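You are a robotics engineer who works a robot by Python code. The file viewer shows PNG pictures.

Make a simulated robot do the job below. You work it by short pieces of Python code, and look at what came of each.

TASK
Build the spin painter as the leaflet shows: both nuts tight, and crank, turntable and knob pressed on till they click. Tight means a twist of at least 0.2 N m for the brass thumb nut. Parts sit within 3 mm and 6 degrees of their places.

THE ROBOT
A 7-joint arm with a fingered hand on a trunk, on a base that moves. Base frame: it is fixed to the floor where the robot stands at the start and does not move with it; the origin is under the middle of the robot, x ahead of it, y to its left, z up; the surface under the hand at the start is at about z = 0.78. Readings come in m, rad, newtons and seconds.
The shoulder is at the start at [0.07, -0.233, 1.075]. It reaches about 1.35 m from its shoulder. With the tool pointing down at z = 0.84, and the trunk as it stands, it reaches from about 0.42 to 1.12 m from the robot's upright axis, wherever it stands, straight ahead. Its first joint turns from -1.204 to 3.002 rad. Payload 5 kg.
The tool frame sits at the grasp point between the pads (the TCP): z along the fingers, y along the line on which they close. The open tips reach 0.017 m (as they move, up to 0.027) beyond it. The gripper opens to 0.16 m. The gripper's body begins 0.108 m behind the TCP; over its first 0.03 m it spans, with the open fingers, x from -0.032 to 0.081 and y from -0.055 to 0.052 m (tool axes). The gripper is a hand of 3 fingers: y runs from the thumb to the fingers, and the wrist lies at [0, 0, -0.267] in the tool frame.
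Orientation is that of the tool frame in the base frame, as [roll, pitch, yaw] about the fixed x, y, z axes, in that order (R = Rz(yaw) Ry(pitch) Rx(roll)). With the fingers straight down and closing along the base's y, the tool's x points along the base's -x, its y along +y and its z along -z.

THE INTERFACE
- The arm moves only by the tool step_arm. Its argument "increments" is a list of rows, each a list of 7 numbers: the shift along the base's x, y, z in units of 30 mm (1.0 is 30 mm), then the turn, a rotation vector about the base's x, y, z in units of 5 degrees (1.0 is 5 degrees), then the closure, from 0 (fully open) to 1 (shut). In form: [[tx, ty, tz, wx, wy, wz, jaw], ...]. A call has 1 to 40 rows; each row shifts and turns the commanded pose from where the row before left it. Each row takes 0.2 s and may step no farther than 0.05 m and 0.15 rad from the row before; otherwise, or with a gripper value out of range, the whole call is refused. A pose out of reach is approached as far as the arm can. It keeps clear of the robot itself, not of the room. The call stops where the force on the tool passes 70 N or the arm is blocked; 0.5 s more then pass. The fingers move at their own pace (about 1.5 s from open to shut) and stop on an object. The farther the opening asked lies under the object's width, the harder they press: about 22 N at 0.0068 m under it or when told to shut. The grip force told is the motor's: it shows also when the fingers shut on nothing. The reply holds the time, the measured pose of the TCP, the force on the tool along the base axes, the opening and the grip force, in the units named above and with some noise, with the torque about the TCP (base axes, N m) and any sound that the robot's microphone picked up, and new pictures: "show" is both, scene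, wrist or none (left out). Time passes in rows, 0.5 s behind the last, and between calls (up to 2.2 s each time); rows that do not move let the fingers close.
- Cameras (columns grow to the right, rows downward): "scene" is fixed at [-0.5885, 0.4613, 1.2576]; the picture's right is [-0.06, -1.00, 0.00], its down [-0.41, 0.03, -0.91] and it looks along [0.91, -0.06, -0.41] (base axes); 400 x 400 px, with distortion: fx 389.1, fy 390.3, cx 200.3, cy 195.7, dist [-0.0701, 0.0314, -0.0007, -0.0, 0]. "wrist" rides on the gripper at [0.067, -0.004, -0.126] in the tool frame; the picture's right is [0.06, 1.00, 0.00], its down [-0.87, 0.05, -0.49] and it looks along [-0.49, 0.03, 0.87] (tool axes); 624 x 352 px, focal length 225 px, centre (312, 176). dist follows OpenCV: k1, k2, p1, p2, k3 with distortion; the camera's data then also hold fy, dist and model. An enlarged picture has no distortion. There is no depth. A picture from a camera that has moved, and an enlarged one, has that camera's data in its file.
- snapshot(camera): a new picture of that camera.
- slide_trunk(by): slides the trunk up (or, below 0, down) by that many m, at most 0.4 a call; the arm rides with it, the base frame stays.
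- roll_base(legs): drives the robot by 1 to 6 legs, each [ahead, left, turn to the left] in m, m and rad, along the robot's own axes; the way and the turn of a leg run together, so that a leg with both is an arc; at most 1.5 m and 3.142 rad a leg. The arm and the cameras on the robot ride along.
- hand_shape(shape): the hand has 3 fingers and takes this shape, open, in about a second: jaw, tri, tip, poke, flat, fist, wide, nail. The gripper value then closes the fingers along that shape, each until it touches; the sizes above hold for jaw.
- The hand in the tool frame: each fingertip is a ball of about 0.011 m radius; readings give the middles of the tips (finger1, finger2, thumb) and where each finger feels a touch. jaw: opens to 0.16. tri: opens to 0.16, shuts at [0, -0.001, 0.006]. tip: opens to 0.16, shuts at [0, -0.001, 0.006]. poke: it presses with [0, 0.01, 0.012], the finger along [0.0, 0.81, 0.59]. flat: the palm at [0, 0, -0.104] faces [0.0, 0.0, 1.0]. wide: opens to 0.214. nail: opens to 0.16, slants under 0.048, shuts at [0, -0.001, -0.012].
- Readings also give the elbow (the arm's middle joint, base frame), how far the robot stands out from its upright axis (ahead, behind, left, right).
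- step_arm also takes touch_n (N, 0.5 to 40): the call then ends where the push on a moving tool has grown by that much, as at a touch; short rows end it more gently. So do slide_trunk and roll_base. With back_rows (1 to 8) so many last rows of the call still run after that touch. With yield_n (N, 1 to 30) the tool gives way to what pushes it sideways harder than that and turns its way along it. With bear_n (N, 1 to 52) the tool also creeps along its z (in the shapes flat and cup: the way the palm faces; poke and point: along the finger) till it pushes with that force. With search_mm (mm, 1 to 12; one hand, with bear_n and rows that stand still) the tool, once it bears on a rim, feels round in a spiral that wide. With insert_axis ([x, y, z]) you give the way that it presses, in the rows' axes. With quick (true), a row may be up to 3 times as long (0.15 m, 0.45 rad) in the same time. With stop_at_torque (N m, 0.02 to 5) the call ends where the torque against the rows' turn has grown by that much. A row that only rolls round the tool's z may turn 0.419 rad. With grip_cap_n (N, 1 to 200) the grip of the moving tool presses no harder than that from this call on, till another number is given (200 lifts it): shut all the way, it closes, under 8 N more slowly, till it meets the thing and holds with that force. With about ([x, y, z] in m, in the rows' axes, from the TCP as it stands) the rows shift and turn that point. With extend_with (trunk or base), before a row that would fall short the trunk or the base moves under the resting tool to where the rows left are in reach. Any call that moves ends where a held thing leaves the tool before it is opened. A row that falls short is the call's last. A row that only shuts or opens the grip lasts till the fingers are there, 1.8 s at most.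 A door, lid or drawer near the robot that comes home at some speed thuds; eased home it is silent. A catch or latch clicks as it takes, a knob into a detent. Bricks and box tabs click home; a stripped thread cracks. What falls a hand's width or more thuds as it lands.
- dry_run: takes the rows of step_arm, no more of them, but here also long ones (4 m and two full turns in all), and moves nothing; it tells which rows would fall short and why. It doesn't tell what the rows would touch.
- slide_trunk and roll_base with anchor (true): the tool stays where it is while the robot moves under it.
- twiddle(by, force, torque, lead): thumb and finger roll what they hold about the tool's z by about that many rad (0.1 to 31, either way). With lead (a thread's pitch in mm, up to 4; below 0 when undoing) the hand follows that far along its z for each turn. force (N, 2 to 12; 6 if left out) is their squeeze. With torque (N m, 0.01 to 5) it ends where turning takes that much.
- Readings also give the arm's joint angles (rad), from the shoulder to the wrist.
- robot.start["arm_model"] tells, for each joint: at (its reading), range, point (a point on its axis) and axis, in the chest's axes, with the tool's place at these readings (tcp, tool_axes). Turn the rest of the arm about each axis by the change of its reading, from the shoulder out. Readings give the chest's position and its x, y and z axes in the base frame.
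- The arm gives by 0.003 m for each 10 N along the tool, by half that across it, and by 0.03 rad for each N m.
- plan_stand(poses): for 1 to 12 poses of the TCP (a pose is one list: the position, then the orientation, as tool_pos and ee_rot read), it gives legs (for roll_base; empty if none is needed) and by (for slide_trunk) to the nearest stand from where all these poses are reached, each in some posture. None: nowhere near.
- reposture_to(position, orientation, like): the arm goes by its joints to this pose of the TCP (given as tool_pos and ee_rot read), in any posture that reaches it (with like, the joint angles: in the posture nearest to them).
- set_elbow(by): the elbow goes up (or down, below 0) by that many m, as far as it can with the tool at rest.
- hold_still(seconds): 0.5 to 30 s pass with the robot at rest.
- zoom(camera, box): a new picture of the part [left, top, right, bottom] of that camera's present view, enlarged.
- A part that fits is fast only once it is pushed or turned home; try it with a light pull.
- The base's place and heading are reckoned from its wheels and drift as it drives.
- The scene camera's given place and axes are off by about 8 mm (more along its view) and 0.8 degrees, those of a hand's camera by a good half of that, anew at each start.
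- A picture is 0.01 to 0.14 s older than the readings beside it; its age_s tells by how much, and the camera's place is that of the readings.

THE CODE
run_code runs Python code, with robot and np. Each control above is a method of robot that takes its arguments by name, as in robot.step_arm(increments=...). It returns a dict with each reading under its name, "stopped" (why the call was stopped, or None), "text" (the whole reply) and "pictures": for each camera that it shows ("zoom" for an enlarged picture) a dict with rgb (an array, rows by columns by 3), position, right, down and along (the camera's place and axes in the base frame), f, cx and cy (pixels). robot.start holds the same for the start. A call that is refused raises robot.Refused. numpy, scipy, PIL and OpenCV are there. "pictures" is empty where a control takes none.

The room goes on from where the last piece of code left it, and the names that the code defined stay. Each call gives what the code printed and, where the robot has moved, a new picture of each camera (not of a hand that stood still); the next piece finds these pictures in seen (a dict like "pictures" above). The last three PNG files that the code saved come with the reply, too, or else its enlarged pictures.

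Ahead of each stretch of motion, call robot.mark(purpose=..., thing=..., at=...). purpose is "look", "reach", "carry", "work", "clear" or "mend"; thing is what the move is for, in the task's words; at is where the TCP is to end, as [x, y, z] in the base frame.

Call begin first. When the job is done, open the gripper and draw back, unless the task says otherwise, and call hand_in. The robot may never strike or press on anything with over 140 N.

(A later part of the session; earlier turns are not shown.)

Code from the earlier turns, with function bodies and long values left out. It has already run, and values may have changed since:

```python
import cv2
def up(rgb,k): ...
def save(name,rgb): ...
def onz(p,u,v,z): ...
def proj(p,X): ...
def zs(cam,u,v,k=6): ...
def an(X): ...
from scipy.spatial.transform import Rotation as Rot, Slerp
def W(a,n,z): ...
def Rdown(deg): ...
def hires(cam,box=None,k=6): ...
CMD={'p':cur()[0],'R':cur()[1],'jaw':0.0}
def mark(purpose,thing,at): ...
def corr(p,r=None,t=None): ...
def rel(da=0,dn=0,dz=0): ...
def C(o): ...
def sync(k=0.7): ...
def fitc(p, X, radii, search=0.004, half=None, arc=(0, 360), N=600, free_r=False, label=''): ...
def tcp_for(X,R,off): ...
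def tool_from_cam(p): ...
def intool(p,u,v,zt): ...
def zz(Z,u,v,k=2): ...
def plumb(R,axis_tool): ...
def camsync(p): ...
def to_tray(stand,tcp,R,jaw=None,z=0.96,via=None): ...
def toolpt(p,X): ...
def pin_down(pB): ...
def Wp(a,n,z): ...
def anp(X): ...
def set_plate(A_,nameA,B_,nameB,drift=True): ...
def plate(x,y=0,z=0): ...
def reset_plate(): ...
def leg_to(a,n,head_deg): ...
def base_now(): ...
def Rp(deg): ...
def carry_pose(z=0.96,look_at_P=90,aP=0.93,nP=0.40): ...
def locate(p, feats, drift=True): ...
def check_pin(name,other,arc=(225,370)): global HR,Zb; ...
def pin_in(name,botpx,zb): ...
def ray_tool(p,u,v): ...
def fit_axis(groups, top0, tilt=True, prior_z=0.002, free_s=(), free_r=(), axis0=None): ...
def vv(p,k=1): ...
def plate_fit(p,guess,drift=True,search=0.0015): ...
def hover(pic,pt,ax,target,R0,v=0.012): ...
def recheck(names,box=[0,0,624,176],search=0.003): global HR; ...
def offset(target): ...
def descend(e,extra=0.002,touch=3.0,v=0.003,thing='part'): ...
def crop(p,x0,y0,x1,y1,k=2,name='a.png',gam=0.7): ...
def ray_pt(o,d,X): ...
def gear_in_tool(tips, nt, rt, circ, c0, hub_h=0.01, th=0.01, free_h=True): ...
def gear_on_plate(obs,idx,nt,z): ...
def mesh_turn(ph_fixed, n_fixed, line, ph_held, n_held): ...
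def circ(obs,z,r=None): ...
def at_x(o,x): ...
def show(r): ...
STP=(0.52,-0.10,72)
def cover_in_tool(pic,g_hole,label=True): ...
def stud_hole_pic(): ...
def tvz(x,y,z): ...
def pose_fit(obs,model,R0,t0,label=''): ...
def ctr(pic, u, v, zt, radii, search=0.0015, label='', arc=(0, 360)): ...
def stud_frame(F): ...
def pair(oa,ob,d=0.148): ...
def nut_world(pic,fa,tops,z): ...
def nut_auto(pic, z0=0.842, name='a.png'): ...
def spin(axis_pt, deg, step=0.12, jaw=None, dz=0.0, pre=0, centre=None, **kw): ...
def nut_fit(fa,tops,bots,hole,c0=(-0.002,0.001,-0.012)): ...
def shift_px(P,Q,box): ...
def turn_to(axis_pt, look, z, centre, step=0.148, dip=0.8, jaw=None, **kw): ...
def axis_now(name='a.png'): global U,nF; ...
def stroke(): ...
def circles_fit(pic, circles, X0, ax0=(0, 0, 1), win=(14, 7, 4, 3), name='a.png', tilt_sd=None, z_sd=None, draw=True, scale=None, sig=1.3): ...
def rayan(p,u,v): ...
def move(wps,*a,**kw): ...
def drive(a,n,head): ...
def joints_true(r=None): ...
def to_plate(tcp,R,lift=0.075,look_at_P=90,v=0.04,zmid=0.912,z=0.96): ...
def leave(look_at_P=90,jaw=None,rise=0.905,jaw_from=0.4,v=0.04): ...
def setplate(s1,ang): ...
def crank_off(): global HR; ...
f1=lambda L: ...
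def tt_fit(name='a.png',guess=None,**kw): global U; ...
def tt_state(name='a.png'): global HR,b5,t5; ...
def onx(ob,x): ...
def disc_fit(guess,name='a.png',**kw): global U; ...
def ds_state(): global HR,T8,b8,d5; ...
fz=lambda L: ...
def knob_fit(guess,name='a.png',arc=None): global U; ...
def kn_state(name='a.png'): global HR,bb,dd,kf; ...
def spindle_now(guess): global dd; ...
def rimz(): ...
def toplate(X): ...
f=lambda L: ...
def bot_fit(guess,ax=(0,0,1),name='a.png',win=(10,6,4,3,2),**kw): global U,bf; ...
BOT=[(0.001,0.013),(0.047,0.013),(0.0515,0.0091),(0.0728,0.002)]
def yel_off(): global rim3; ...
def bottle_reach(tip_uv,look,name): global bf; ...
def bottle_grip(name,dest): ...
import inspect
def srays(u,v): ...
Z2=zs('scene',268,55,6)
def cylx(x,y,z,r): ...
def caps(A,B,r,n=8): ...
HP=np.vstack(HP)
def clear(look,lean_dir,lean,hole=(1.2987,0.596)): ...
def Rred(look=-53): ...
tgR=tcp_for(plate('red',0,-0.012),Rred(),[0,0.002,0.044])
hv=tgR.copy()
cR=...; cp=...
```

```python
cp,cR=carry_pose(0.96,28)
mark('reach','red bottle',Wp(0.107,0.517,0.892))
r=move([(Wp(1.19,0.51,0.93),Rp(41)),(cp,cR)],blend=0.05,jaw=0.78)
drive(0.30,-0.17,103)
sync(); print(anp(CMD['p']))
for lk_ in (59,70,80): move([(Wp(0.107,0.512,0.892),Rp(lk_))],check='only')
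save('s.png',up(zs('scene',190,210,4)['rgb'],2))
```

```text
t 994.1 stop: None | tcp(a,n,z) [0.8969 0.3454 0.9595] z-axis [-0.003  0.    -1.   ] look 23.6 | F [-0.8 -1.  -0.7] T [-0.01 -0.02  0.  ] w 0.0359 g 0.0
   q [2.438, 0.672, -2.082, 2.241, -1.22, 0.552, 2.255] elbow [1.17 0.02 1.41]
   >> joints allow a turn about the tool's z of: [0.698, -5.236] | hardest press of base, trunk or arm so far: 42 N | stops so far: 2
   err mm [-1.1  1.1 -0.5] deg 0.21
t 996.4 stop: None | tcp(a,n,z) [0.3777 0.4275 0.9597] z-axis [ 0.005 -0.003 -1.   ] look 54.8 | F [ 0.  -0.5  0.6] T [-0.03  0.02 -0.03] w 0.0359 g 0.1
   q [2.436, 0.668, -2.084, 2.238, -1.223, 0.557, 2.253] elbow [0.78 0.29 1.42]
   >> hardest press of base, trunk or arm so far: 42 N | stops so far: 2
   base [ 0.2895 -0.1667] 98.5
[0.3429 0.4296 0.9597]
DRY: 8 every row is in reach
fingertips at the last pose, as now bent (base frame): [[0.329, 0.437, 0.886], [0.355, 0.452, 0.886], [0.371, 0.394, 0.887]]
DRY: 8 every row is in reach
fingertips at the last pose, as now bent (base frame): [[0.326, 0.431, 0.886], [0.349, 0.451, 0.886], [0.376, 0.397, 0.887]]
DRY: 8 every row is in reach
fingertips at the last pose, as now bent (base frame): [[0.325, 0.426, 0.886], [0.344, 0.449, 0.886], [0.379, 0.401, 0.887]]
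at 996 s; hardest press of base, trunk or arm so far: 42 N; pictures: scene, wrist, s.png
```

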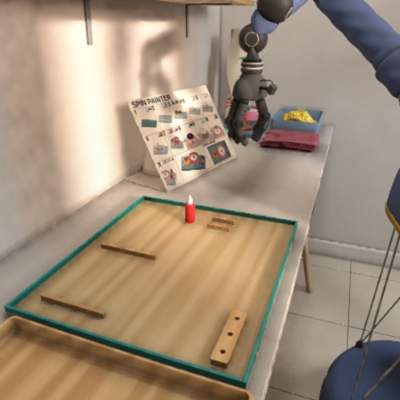

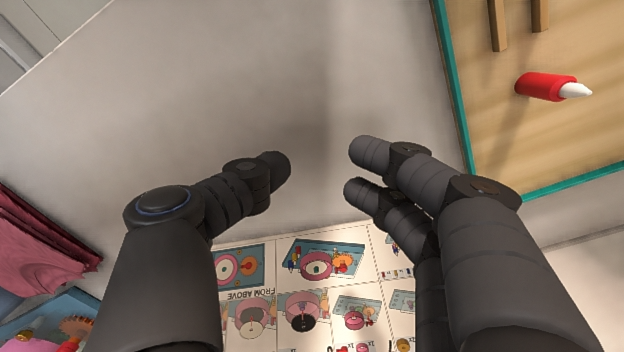

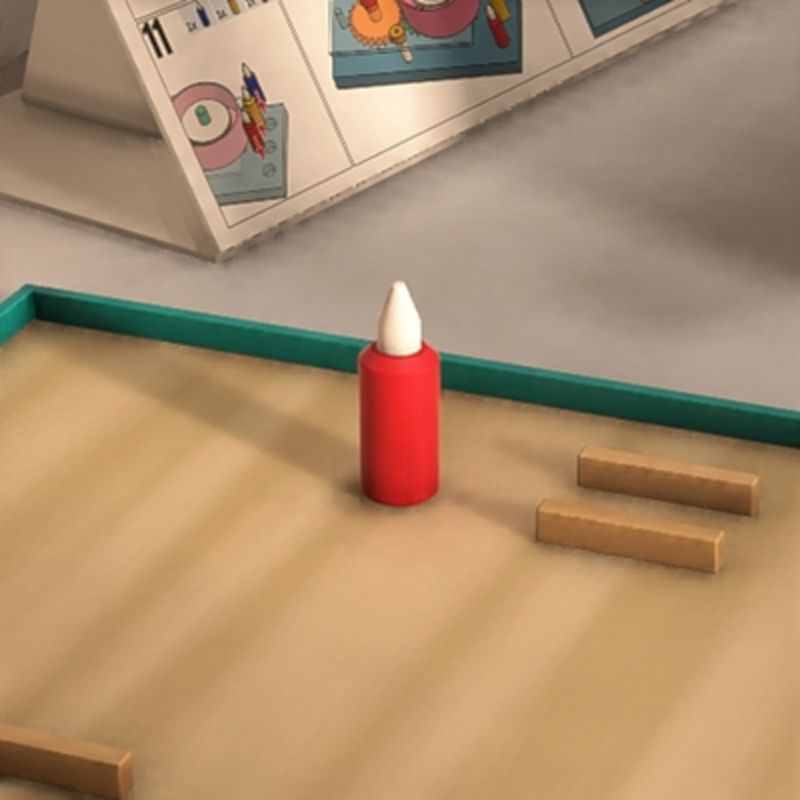

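```python
pw=seen['wrist']
X=onz(*C((pw,591,92)),0.8603); X2=onz(*C((pw,523,84)),0.7875); print(anp(X),anp(X2))
RG=Rred(59)
tg=np.r_[(X[:2]+X2[:2])/2,0.8287]; tg=tcp_for(tg,RG,[0,0.005,0.005])
assert np.linalg.norm(anp(tg)[:2]-[0.107,0.517])<0.025
hv=tg+[0,0,0.06]
mark('reach','red bottle',tg)
r=move([(np.r_[hv[:2]+(CMD['p'][:2]-hv[:2])*0.15,0.91],RG),(hv,RG)],blend=0.03,extra=1)
U=hires('wrist',[208,59,416,235]); save('a.png',U['rgb'][::-1,::-1])
h,w=U['rgb'].shape[:2]; print(np.array([w-1,h-1])-proj(corr(U),np.r_[X[:2],0.8603]))
```

```text
[0.1009 0.5166 0.8603] [0.1049 0.5173 0.7875]
t 998.7 stop: None | tcp(a,n,z) [0.15   0.5324 0.8947] z-axis [-0.038  0.067 -0.997] look 54.2 | F [-1.2  0.4  0.8] T [-0.04 -0.02  0.01] w 0.0359 g 0.2
   q [2.21, 0.279, -2.039, 1.881, -1.094, 0.424, 2.353] elbow [0.56 0.4  1.39]
   >> joints allow a turn about the tool's z of: [0.698, -5.585] | hardest press of base, trunk or arm so far: 42 N | stops so far: 2
   err mm [0.1 1.5 1.4] deg 0.16
[[559.769  517.9427]]
at 999 s; hardest press of base, trunk or arm so far: 42 N; pictures: scene, wrist, a.png
```

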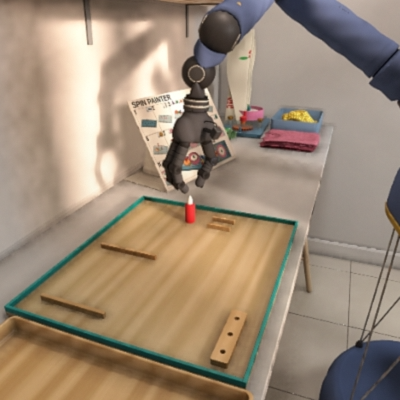

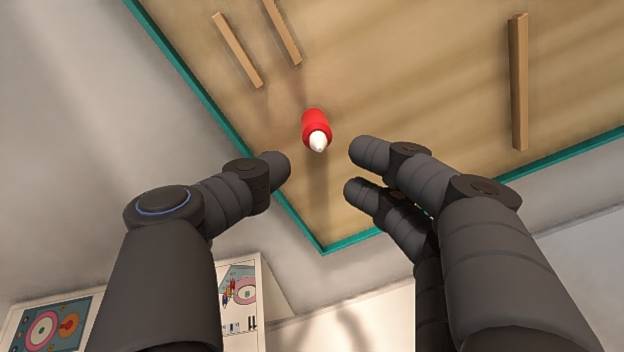

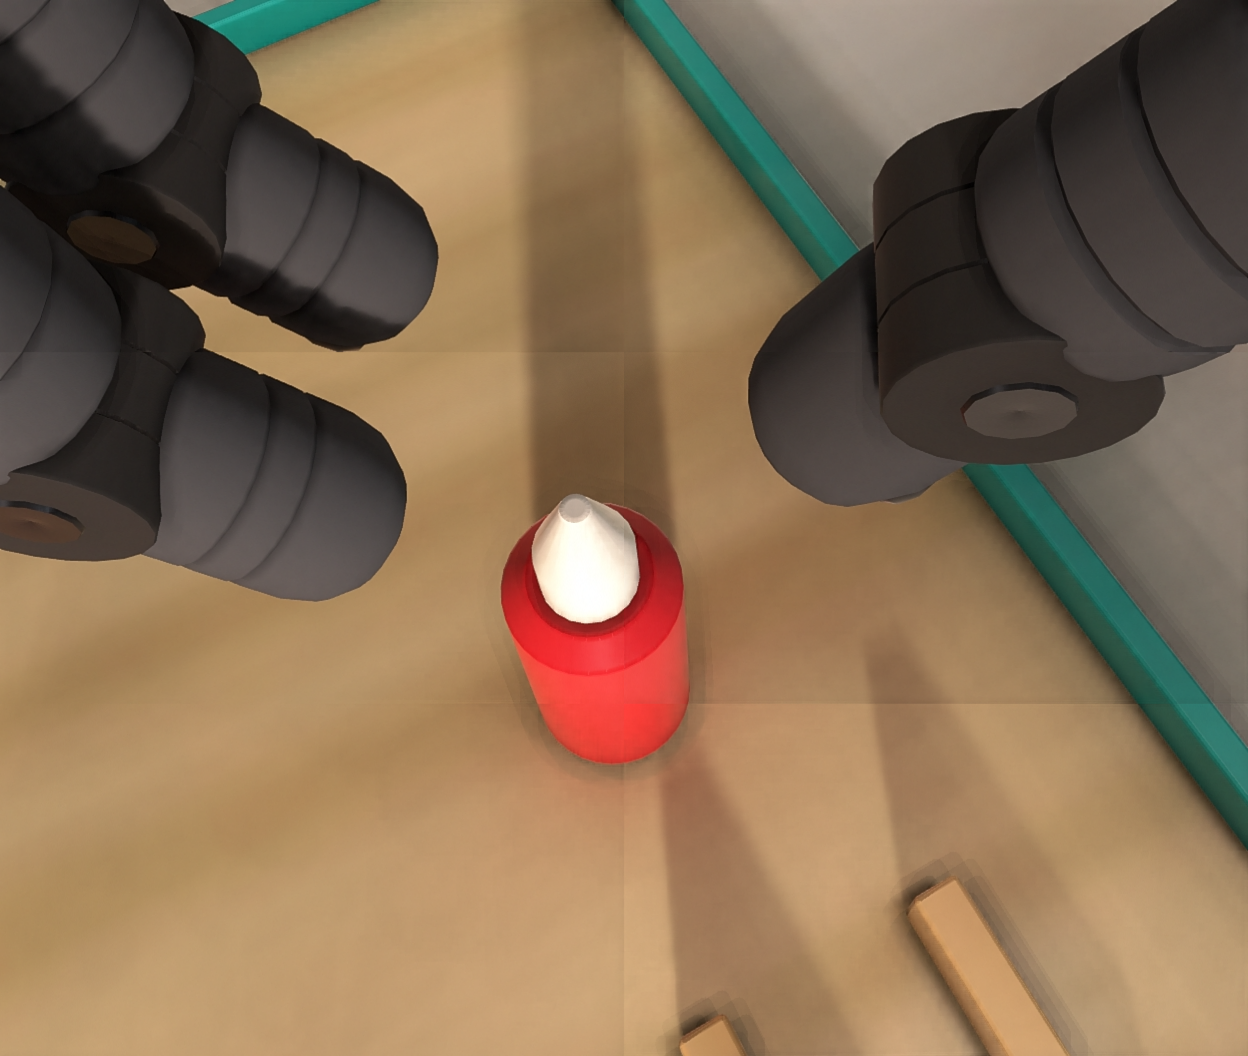

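```python
X=onz(*C((U,w-1-574,h-1-508)),0.8603); X[2]=0.7875
bf=circles_fit(U,BOT,X,win=(8,5,3,2),sig=0.9,tilt_sd=0.002,name='b.png')
CMD['p'],CMD['R']=tool_from_cam(U)
tg=tcp_for(bf[0]+[0,0,0.0412],RG,[0,0.005,0.005])
print(an(tg-CMD['p']))
mark('reach','red bottle',tg)
move([(tg+[0,0,0.04],RG),(tg,RG)],v=0.016,blend=0.015,jaw=0.78,extra=1)
_=bot_fit(bf[0],tilt_sd=0.004,win=(16,10,6,4,3,2))
```

```text
circles [0.1461 0.5346 0.7864] lean deg [-0. -0.] | tool mm [  4.5  -2.5 106.7] axis [ 0.03  -0.07   0.997] inl 187/259 rms 0.67
[-0.0005 -0.0014 -0.0608]
t 1000.8 stop: None | tcp(a,n,z) [0.151  0.5307 0.8328] z-axis [-0.033  0.077 -0.997] look 54.2 | F [0.  0.2 0.1] T [-0.   -0.02 -0.01] w 0.0359 g 0.1
   q [2.138, 0.265, -2.07, 1.904, -1.059, 0.326, 2.377] elbow [0.55 0.42 1.36]
   >> joints allow a turn about the tool's z of: [0.698, -5.585] | hardest press of base, trunk or arm so far: 42 N | stops so far: 2
   err mm [ 0.7 -0.6  0.6] deg 0.48
  circles [0.1458 0.5338 0.7883] lean deg [-0.1 -0.1] | tool mm [ 2.7  2.4 44.3] axis [ 0.041 -0.071  0.997] inl 152/259 rms 0.70
  at grip height [1.  5.3 3.5]
at 1001 s; hardest press of base, trunk or arm so far: 42 N; pictures: scene, wrist, b.png, a.png
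```

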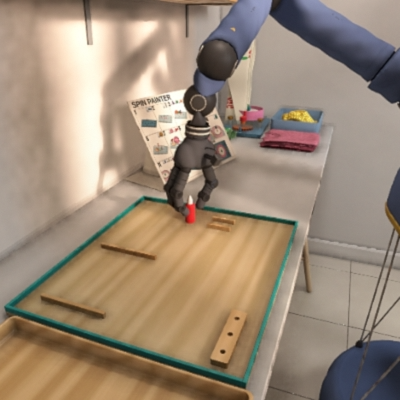

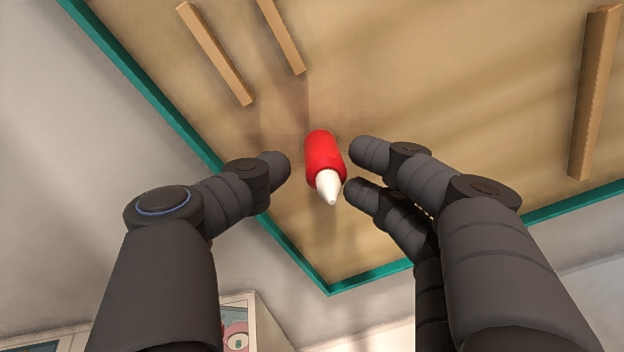

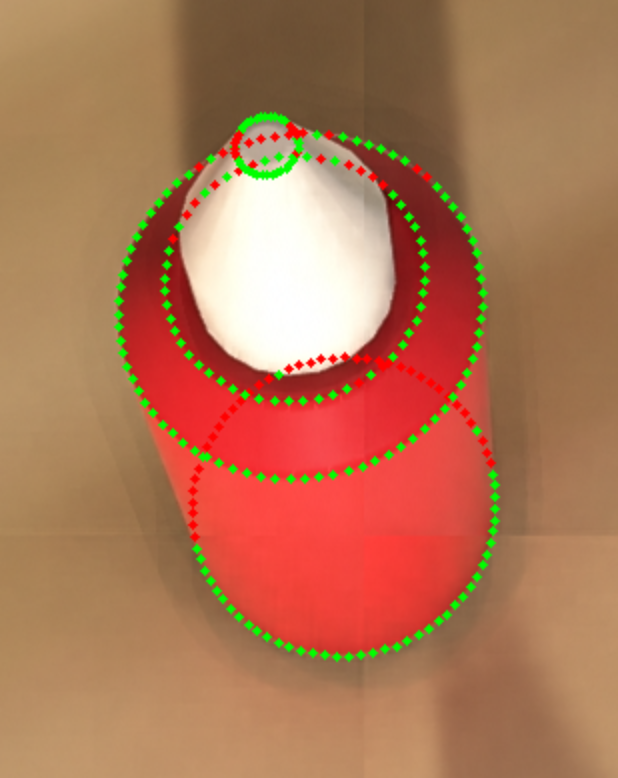

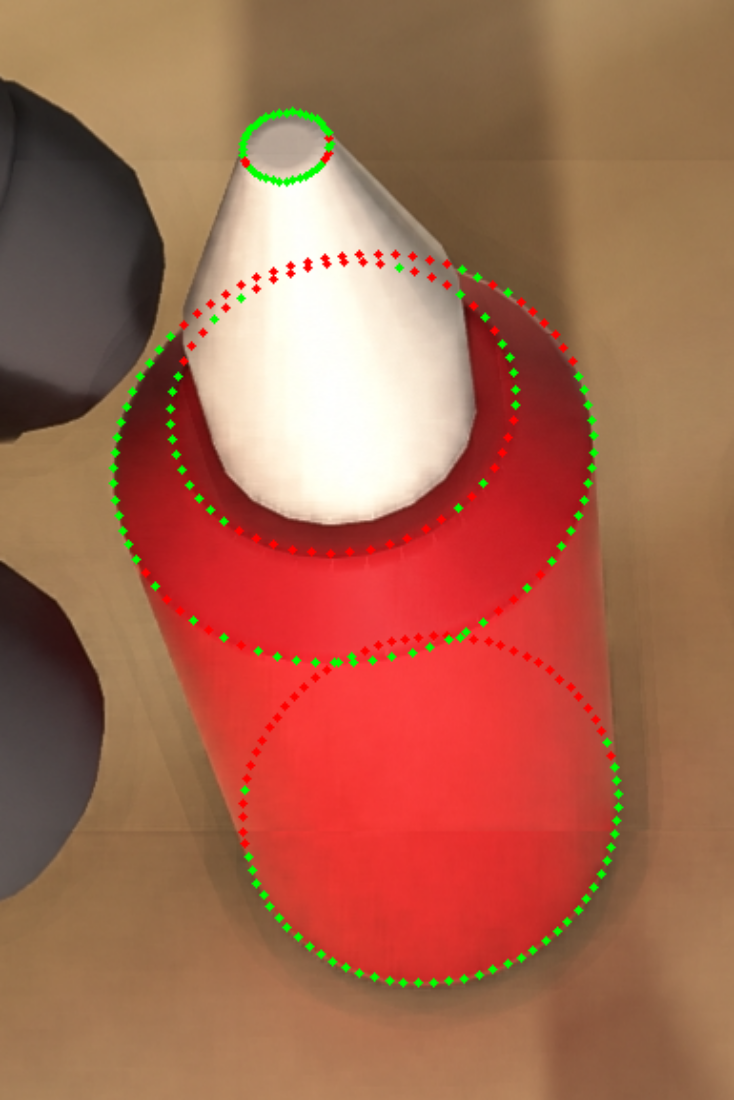

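```python
bottle_grip('red bottle',plate('red',0,0.034))
```

```text
t 1002.5 stop: None | tcp(a,n,z) [0.1493 0.5294 0.8327] z-axis [-0.033  0.077 -0.997] look 54.2 | F [-0.1  0.2  0.3] T [ 0.01 -0.    0.03] w 0.0159 g 7.3
   q [2.138, 0.265, -2.068, 1.906, -1.061, 0.325, 2.381] elbow [0.55 0.42 1.36]
   >> mean force: [0.15, -0.05, 0.53] | touch: [[0.009, 0.0126, 0.0063], [-0.0095, 0.0126, 0.0064], [0.0002, -0.0084, 0.0047]] | joints allow a turn about the tool's z of: [0.698, -5.585] | hardest press of base, trunk or arm so far: 42 N | stops so far: 2
t 1003.7 stop: None | tcp(a,n,z) [0.149  0.5308 0.8584] z-axis [-0.033  0.077 -0.997] look 54.2 | F [ 0.3 -0.3 -0.5] T [0.01 0.   0.  ] w 0.0149 g 13.8
   q [2.164, 0.272, -2.049, 1.897, -1.082, 0.36, 2.372] elbow [0.56 0.41 1.37]
   >> touch: [[0.0087, 0.0119, 0.0064], [-0.009, 0.0123, 0.0057], [0.0002, -0.0085, 0.0054]] | joints allow a turn about the tool's z of: [0.698, -5.585] | hardest press of base, trunk or arm so far: 42 N | stops so far: 2
   err mm [-0.3  1.4  0.7] deg 0.0
  circles [0.1463 0.5349 0.8145] lean deg [-0.3 -0.4] | tool mm [ 1.2  1.7 43.7] axis [ 0.033 -0.073  0.997] inl 151/259 rms 0.62
  at grip height [-0.1  4.7  2.8]
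at 1004 s; hardest press of base, trunk or arm so far: 42 N; pictures: scene, wrist, a.png
```

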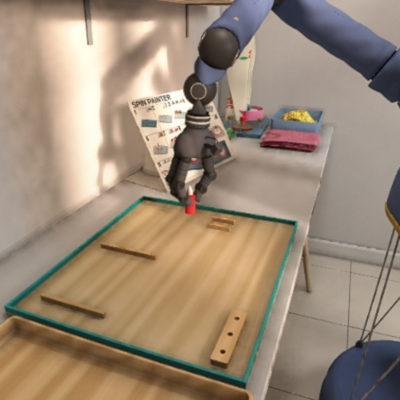

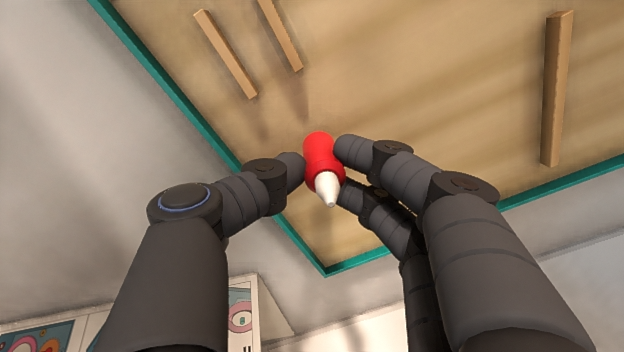

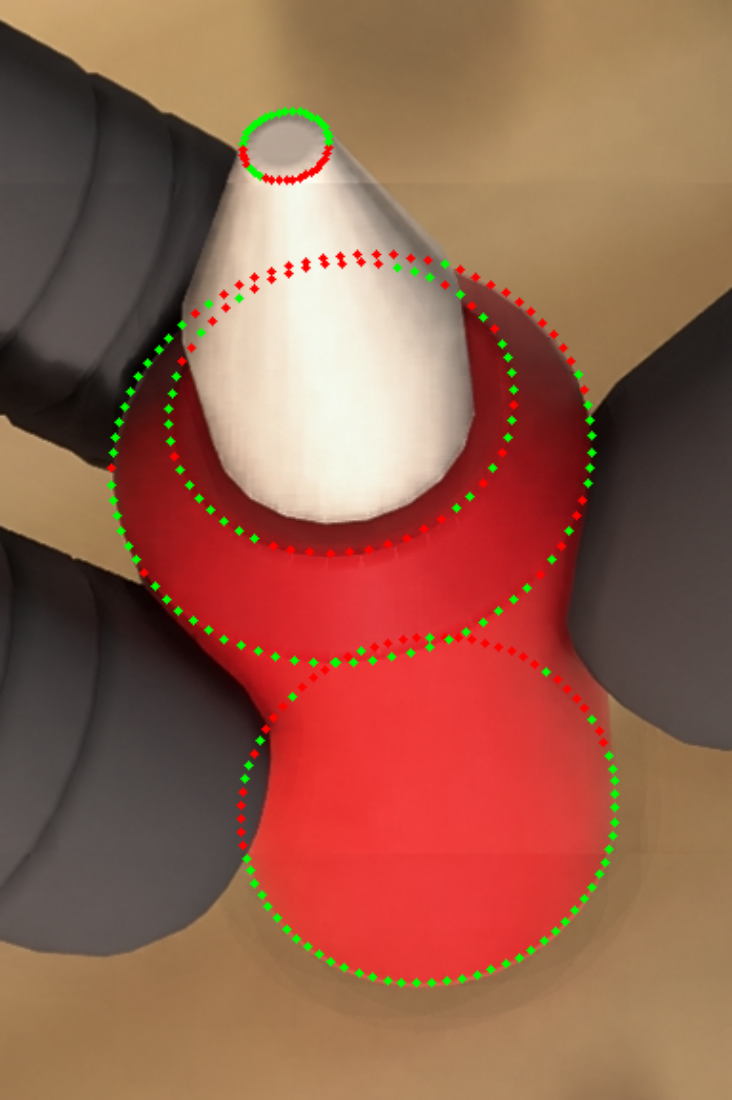

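```python
rd_pt,rd_ax=bf[2].copy(),bf[3].copy()
Rl=Rp(59).inv()*plumb(Rp(59),rd_ax)
cp,cR=carry_pose(0.96,24)
r=move([(rel(0.005,-0.005,0.055),None),(cp,cR*Rl)],blend=0.06)
drive(*STP)
wp=[(Wp(1.19,0.50,0.938),Rp(-28)*Rl),(Wp(1.25,0.543,0.925),Rp(-53)*Rl),(Wp(1.274,0.56,0.922),Rp(-53)*Rl)]
move(wp,blend=0.04,extra=1,check='only')
save('s.png',up(zs('scene',250,110,4)['rgb'],2))
```

```text
t 1005.9 stop: None | tcp(a,n,z) [0.3846 0.4285 0.9593] z-axis [-0.037  0.067 -0.997] look 50.4 | F [ 0.4  0.2 -0.1] T [-0.04  0.01  0.04] w 0.0148 g 14.1
   q [2.443, 0.719, -2.066, 2.288, -1.21, 0.482, 2.353] elbow [0.81 0.28 1.41]
   >> touch: [[0.0093, 0.0124, 0.0057], [-0.01, 0.0118, 0.0057], [-0.0001, -0.0087, 0.004]] | joints allow a turn about the tool's z of: [0.524, -5.411] | hardest press of base, trunk or arm so far: 42 N | stops so far: 2
   err mm [-0.8  0.5 -0.7] deg 0.29
t 1007.9 stop: None | tcp(a,n,z) [0.8996 0.3448 0.96  ] z-axis [ 0.007  0.072 -0.997] look 18.9 | F [-0.6 -0.2  0.5] T [ 0.02 -0.05  0.  ] w 0.0146 g 14.4
   q [2.443, 0.714, -2.065, 2.288, -1.211, 0.483, 2.356] elbow [1.18 0.   1.41]
   >> touch: [[0.0093, 0.0117, 0.0067], [-0.0102, 0.0118, 0.0064], [0.0, -0.009, 0.0048]] | hardest press of base, trunk or arm so far: 42 N | stops so far: 2
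   base [ 0.5071 -0.1162] 67.1
DRY: 15 every row is in reach
fingertips at the last pose, as now bent (base frame): [[1.415, -0.094, 0.917], [1.419, -0.124, 0.918], [1.381, -0.114, 0.916]]
at 1008 s; hardest press of base, trunk or arm so far: 42 N; pictures: scene, wrist, s.png
```

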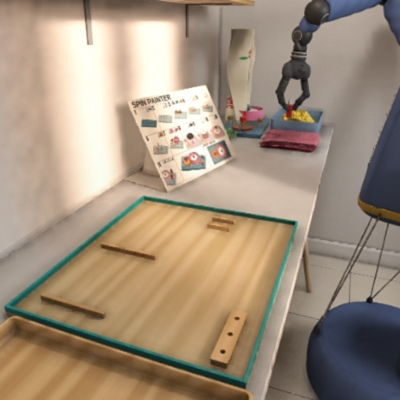

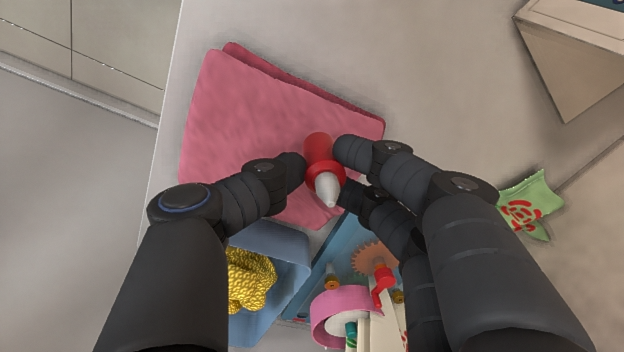

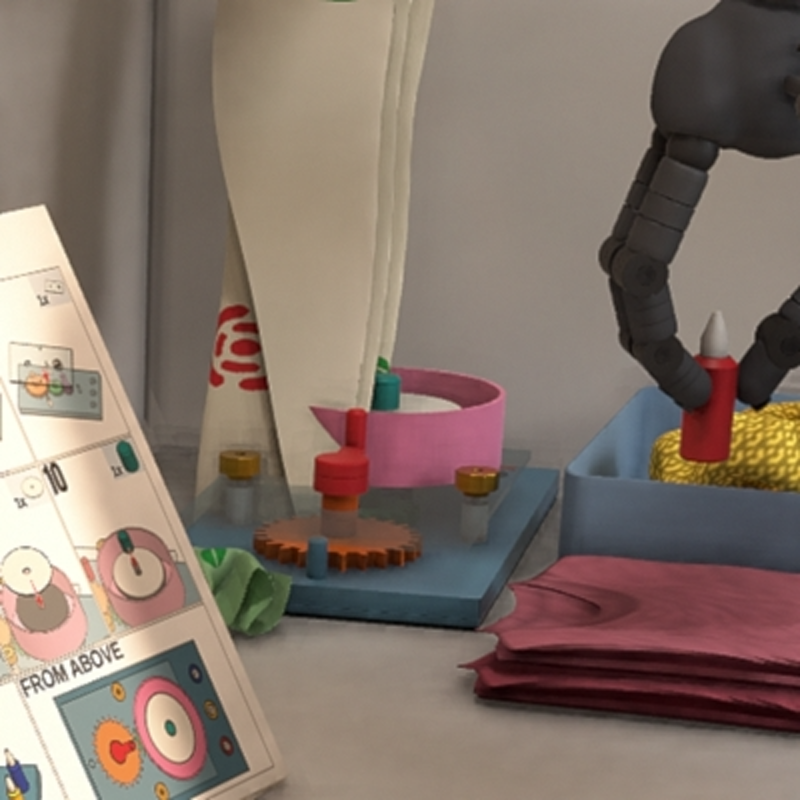

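```python
U=hires('wrist',[260,235,468,352]); o=U['rgb'].copy(); q=corr(U)
t=np.radians(np.arange(0,360,6))
for X,rad in [(plate('rim'),0.0745),(plate('nutF'),0.012),(plate('red'),0.0138),(plate('knob'),0.008)]:
    for u,v in proj(q,X+np.c_[np.cos(t),np.sin(t),0*t]*rad): cv2.circle(o,(int(u),int(v)),1,(0,255,0),-1)
save('a.png',o)
rr=circles_fit(U,[(0,0.0745)],plate('rim'),win=(24,14,7,4,3),tilt_sd=0.002,z_sd=0.001,name='b.png'); print((an(rr[0]-plate('rim'))*1000).round(1))
```

```text
circles [1.2447 0.5713 0.8728] lean deg [0. 0.] | tool mm [-396.8   97.1  105.1] axis [ 0.029 -0.068  0.997] inl 105/200 rms 0.66
[5.5 1.5 0.2]
at 1008 s; hardest press of base, trunk or arm so far: 42 N; pictures: a.png, b.png
```

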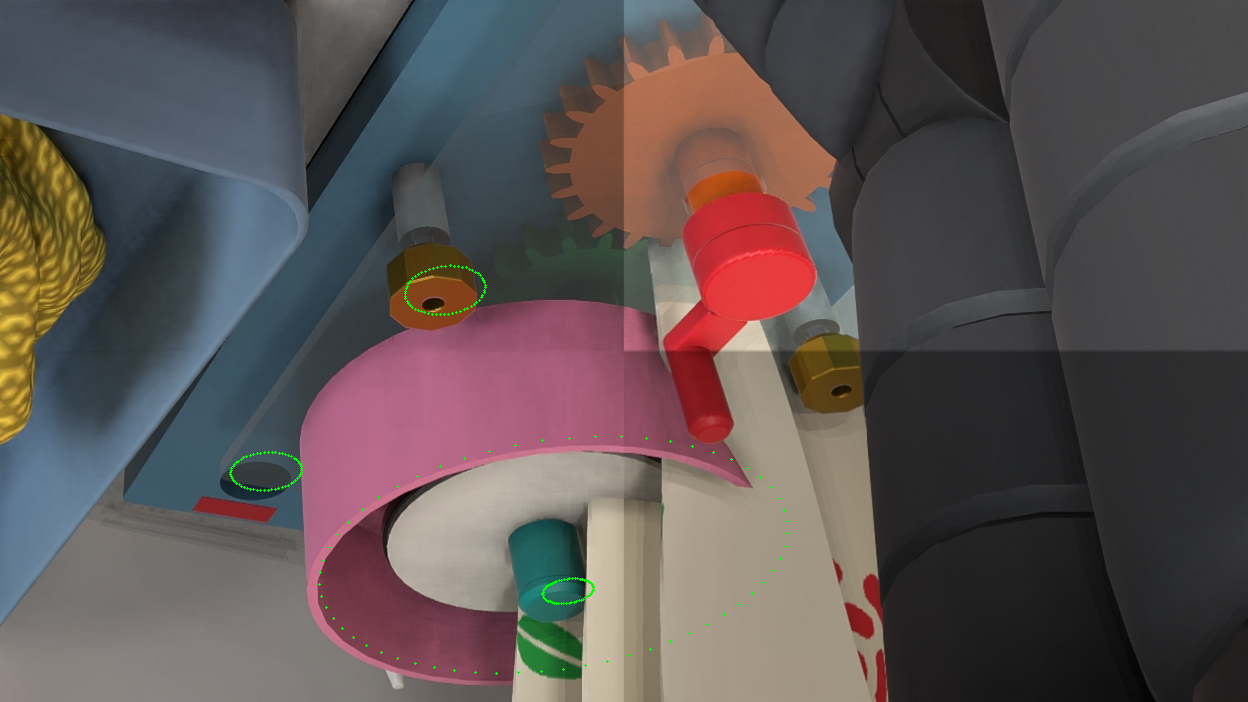

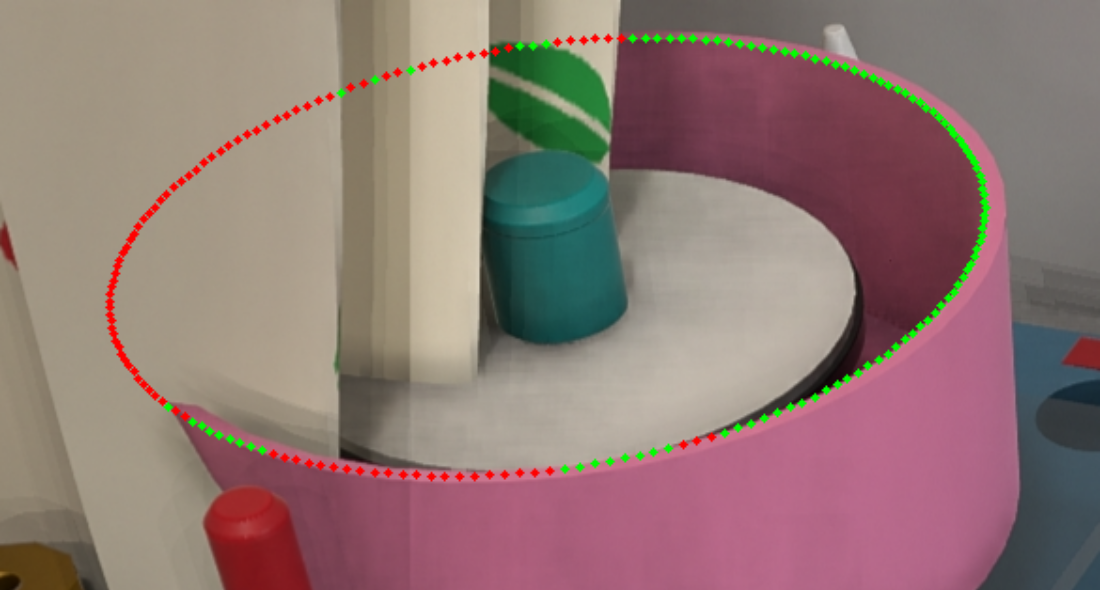

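```python
r=move(wp,blend=0.04,extra=1)
print(joints_true().round(3))
U2=hires('wrist'); save('a.png',cv2.resize(U2['rgb'],None,fx=1/3,fy=1/3,interpolation=cv2.INTER_AREA)[::-1,::-1])
save('s.png',up(zs('scene',262,105,6)['rgb'],2))
```

```text
t 1011.8 stop: None | tcp(a,n,z) [1.319  0.4778 0.9211] z-axis [ 0.084  0.014 -0.996] look -57.5 | F [-0.4  0.5  0. ] T [0.02 0.01 0.03] w 0.0146 g 14.4
   q [2.243, 0.745, -2.337, 1.401, -1.382, 0.421, 2.688] elbow [1.22 0.05 1.32]
   >> touch: [[0.0091, 0.0128, 0.006], [-0.0102, 0.0124, 0.0072], [0.0001, -0.0086, 0.0053]] | joints allow a turn about the tool's z of: [0.349, -5.76] | hardest press of base, trunk or arm so far: 42 N | stops so far: 2
   err mm [ 2.6 -3.4 -0.9] deg 0.44
[[ 0.682 -0.079  1.076]
 [ 0.766 -0.107  1.076]
 [ 0.905 -0.051  1.152]
 [ 1.221  0.115  1.322]
 [ 1.209  0.538  1.273]
 [ 1.253  0.548  1.191]
 [ 1.258  0.549  1.136]
 [ 1.276  0.555  0.925]]
at 1012 s; hardest press of base, trunk or arm so far: 42 N; pictures: scene, wrist, a.png, s.png
```

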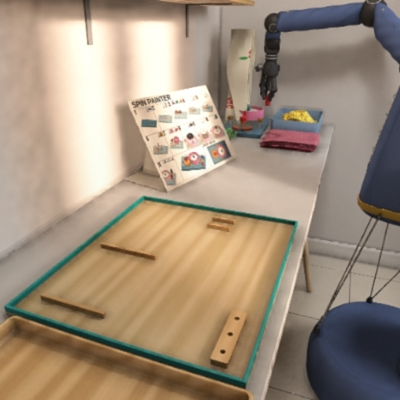

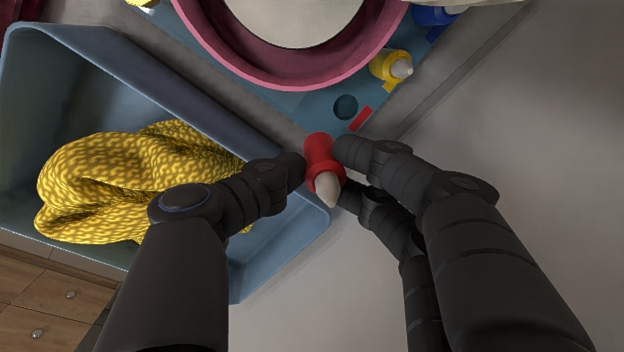

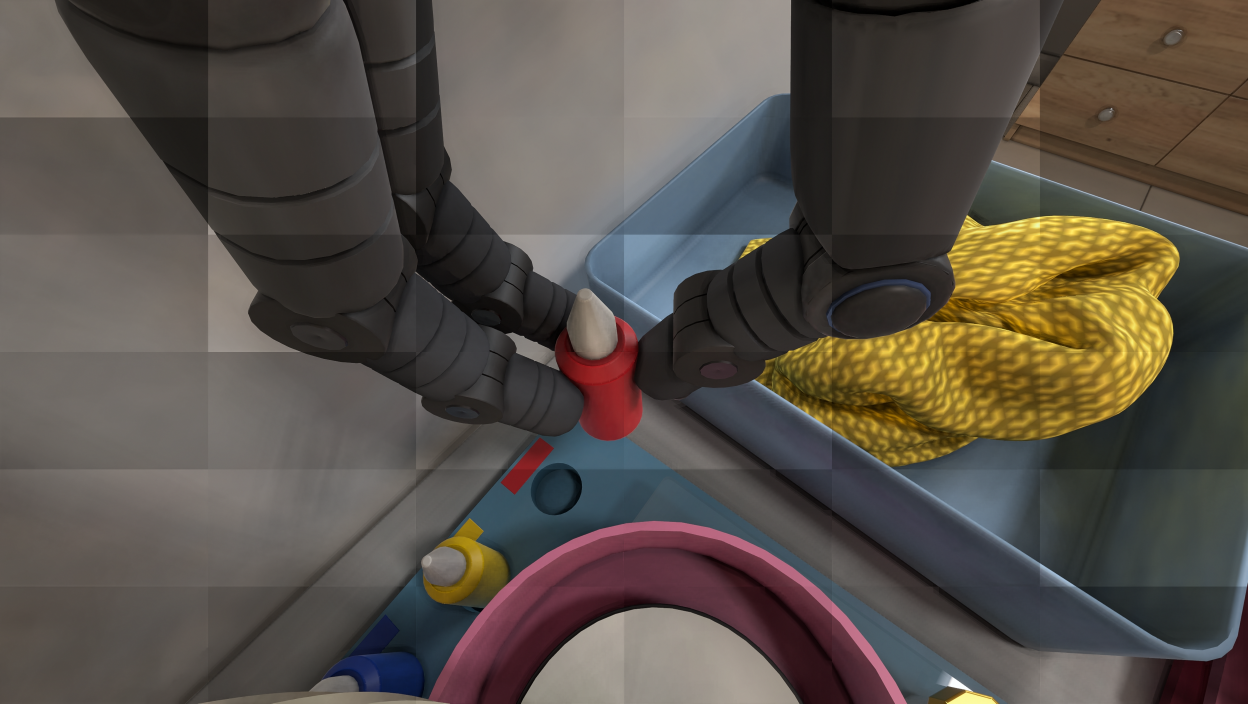

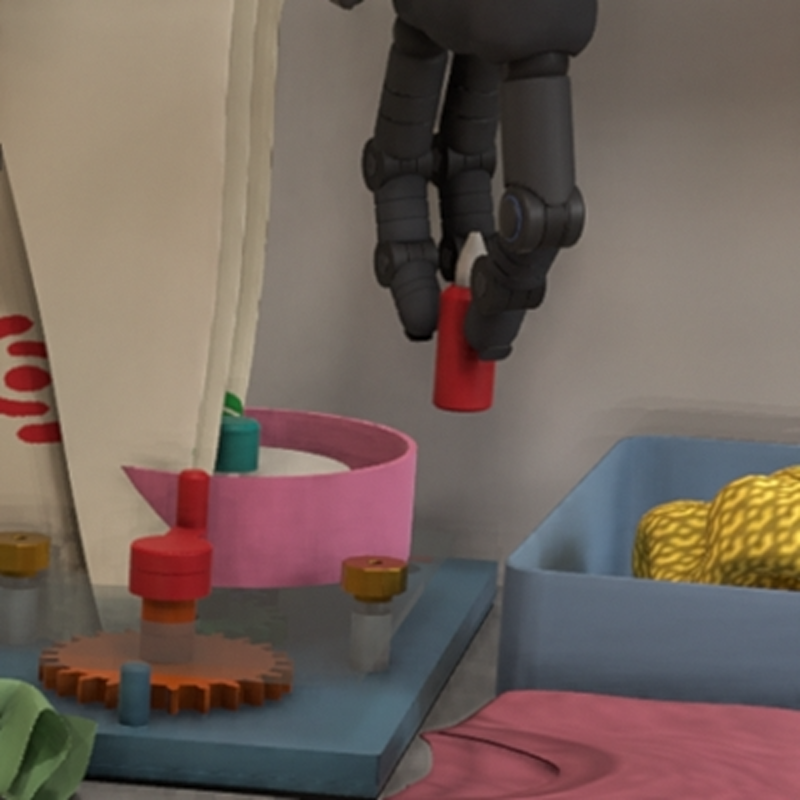

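```python
F={}
old={k:plate(k) for k in ('red','rim')}
F['red'],o=fitc(U2,plate('red'),[0.0138],0.01,label='red'); save('a.png',o)
sh=F['red']-old['red']
rr=circles_fit(U2,[(0,0.0745)],plate('rim')+sh,win=(14,7,4,3),tilt_sd=0.002,z_sd=0.001,name='b.png')
F['rim']=rr[0]
print({k:(an(F[k]-old[k])*1000).round(1) for k in F})
tc,Rc=tool_from_cam(U2)
bf=circles_fit(U2,BOT,tc+Rc.apply(rd_pt),ax0=Rc.apply(-rd_ax),win=(10,6,4,3,2),sig=0.9,name='c.png')
```

```text
fit red [1.3474 0.5103 0.8   ] off mm [ 3.5 -5.1] score 0.97 r x1.000
  circles [1.2426 0.5654 0.8723] lean deg [ 0. -0.] | tool mm [115.7 -21.4  42.4] axis [ 0.034 -0.079  0.996] inl 80/200 rms 0.52
{'red': array([ 3.5, -5.1,  0. ]), 'rim': array([ 3.4, -4.4, -0.4])}
  circles [1.3239 0.4812 0.8767] lean deg [-0.3 -0. ] | tool mm [ 0.9  2.  43.8] axis [ 0.031 -0.074  0.997] inl 151/259 rms 0.58
at 1012 s; hardest press of base, trunk or arm so far: 42 N; pictures: a.png, b.png, c.png
```

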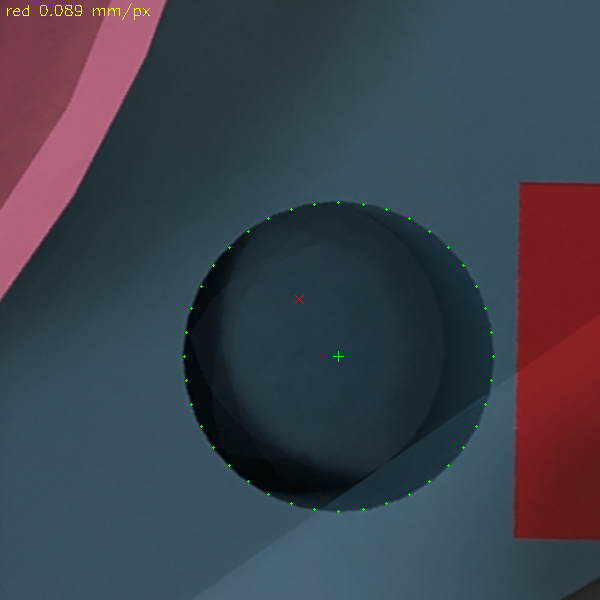

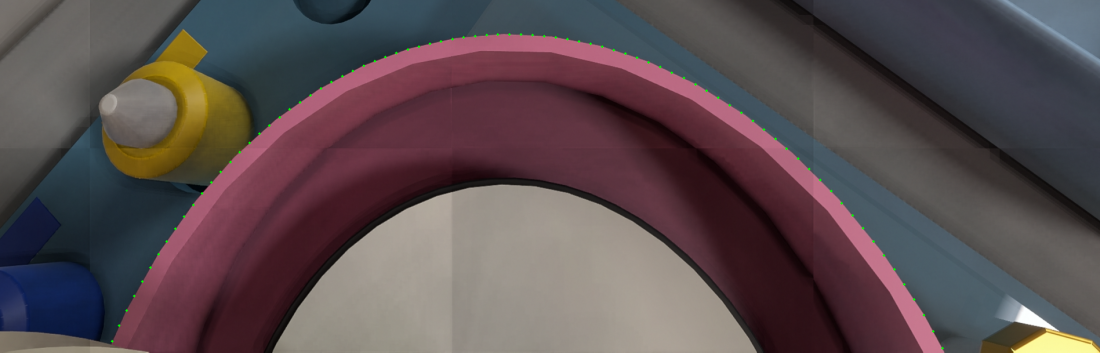

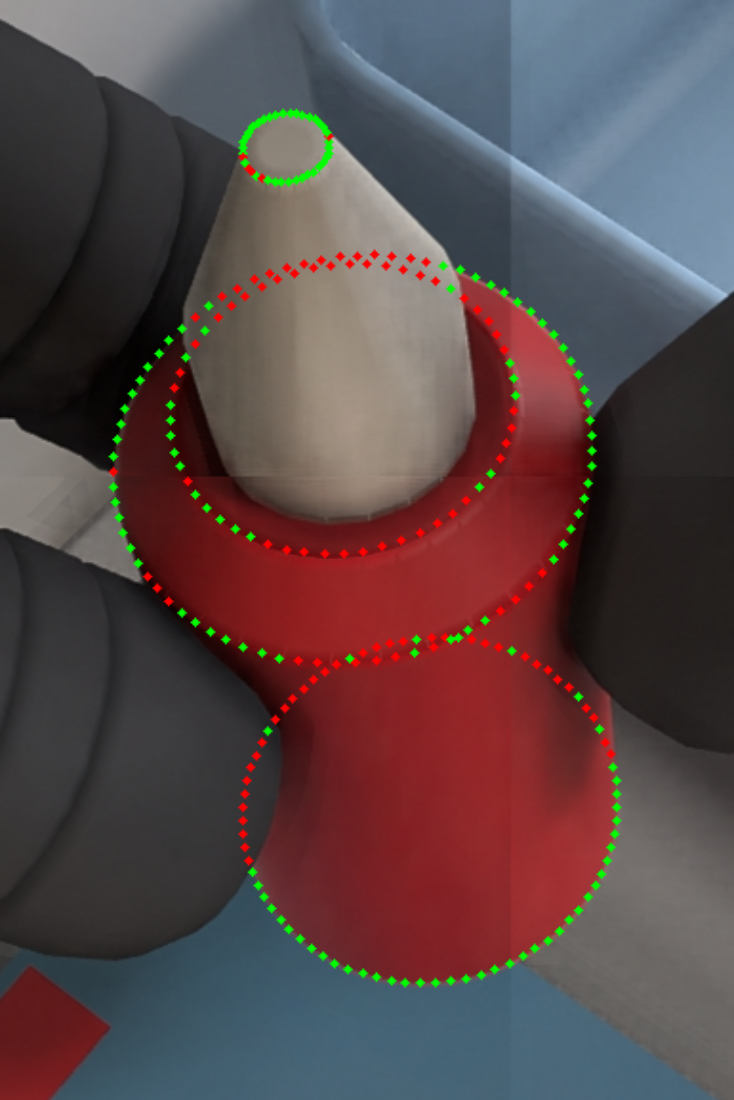

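```python
locate(U2,F)
e=plate('red',0,0.005)-bf[0]; p=CMD['p'].copy(); print(an(e), clear(-53,180,2))
r=move([(p+np.r_[e[:2],-0.02],None),(p+e,None)],v=0.012,blend=0.012,extra=1,touch_n=3)
U3=hires('wrist',[208,0,468,235])
tc,Rc=tool_from_cam(U3)
bf=circles_fit(U3,BOT,tc+Rc.apply(bf[2]),ax0=Rc.apply(-bf[3]),win=(10,6,4,3,2),sig=0.9,name='a.png')
H,o1=fitc(U3,plate('red'),[0.0138],0.0015,label='red',arc=(70,190),half=0.02); save('b.png',o1)
print('foot->hole mm',(an(H-bf[0])*1000).round(1))
save('c.png',cv2.resize(U3['rgb'],None,fx=0.7,fy=0.7,interpolation=cv2.INTER_AREA)[::-1,::-1])
```

```text
plate s1 [1.1108 0.5696 0.8009] angle -1.03 res mm [0. 0.]
[ 0.0234  0.0291 -0.0712] [ 6.5 10.4  7.4 34.6]
t 1016.0 stop: None | tcp(a,n,z) [1.3423 0.5087 0.8504] z-axis [ 0.084  0.014 -0.996] look -57.5 | F [-0.   0.5 -0.2] T [-0.01 -0.02 -0.01] w 0.015 g 13.8
   q [2.122, 0.719, -2.337, 1.309, -1.302, 0.396, 2.669] elbow [1.22 0.08 1.29]
   >> touch: [[0.01, 0.0123, 0.006], [-0.0105, 0.0118, 0.006], [0.0003, -0.009, 0.0047]] | joints allow a turn about the tool's z of: [0.349, -5.76] | hardest press of base, trunk or arm so far: 42 N | stops so far: 2
   err mm [ 2.6 -1.7 -0.4] deg 0.44
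  circles [1.3473 0.5119 0.8063] lean deg [-0.1 -0.3] | tool mm [ 1.2  2.  43.9] axis [ 0.038 -0.073  0.997] inl 147/259 rms 0.58
  fit red [1.3473 0.512  0.8004] off mm [0.  1.7] score 0.95 r x1.000
foot->hole mm [-0.   0.1 -5.9]
at 1016 s; hardest press of base, trunk or arm so far: 42 N; pictures: scene, wrist, a.png, b.png, c.png
```

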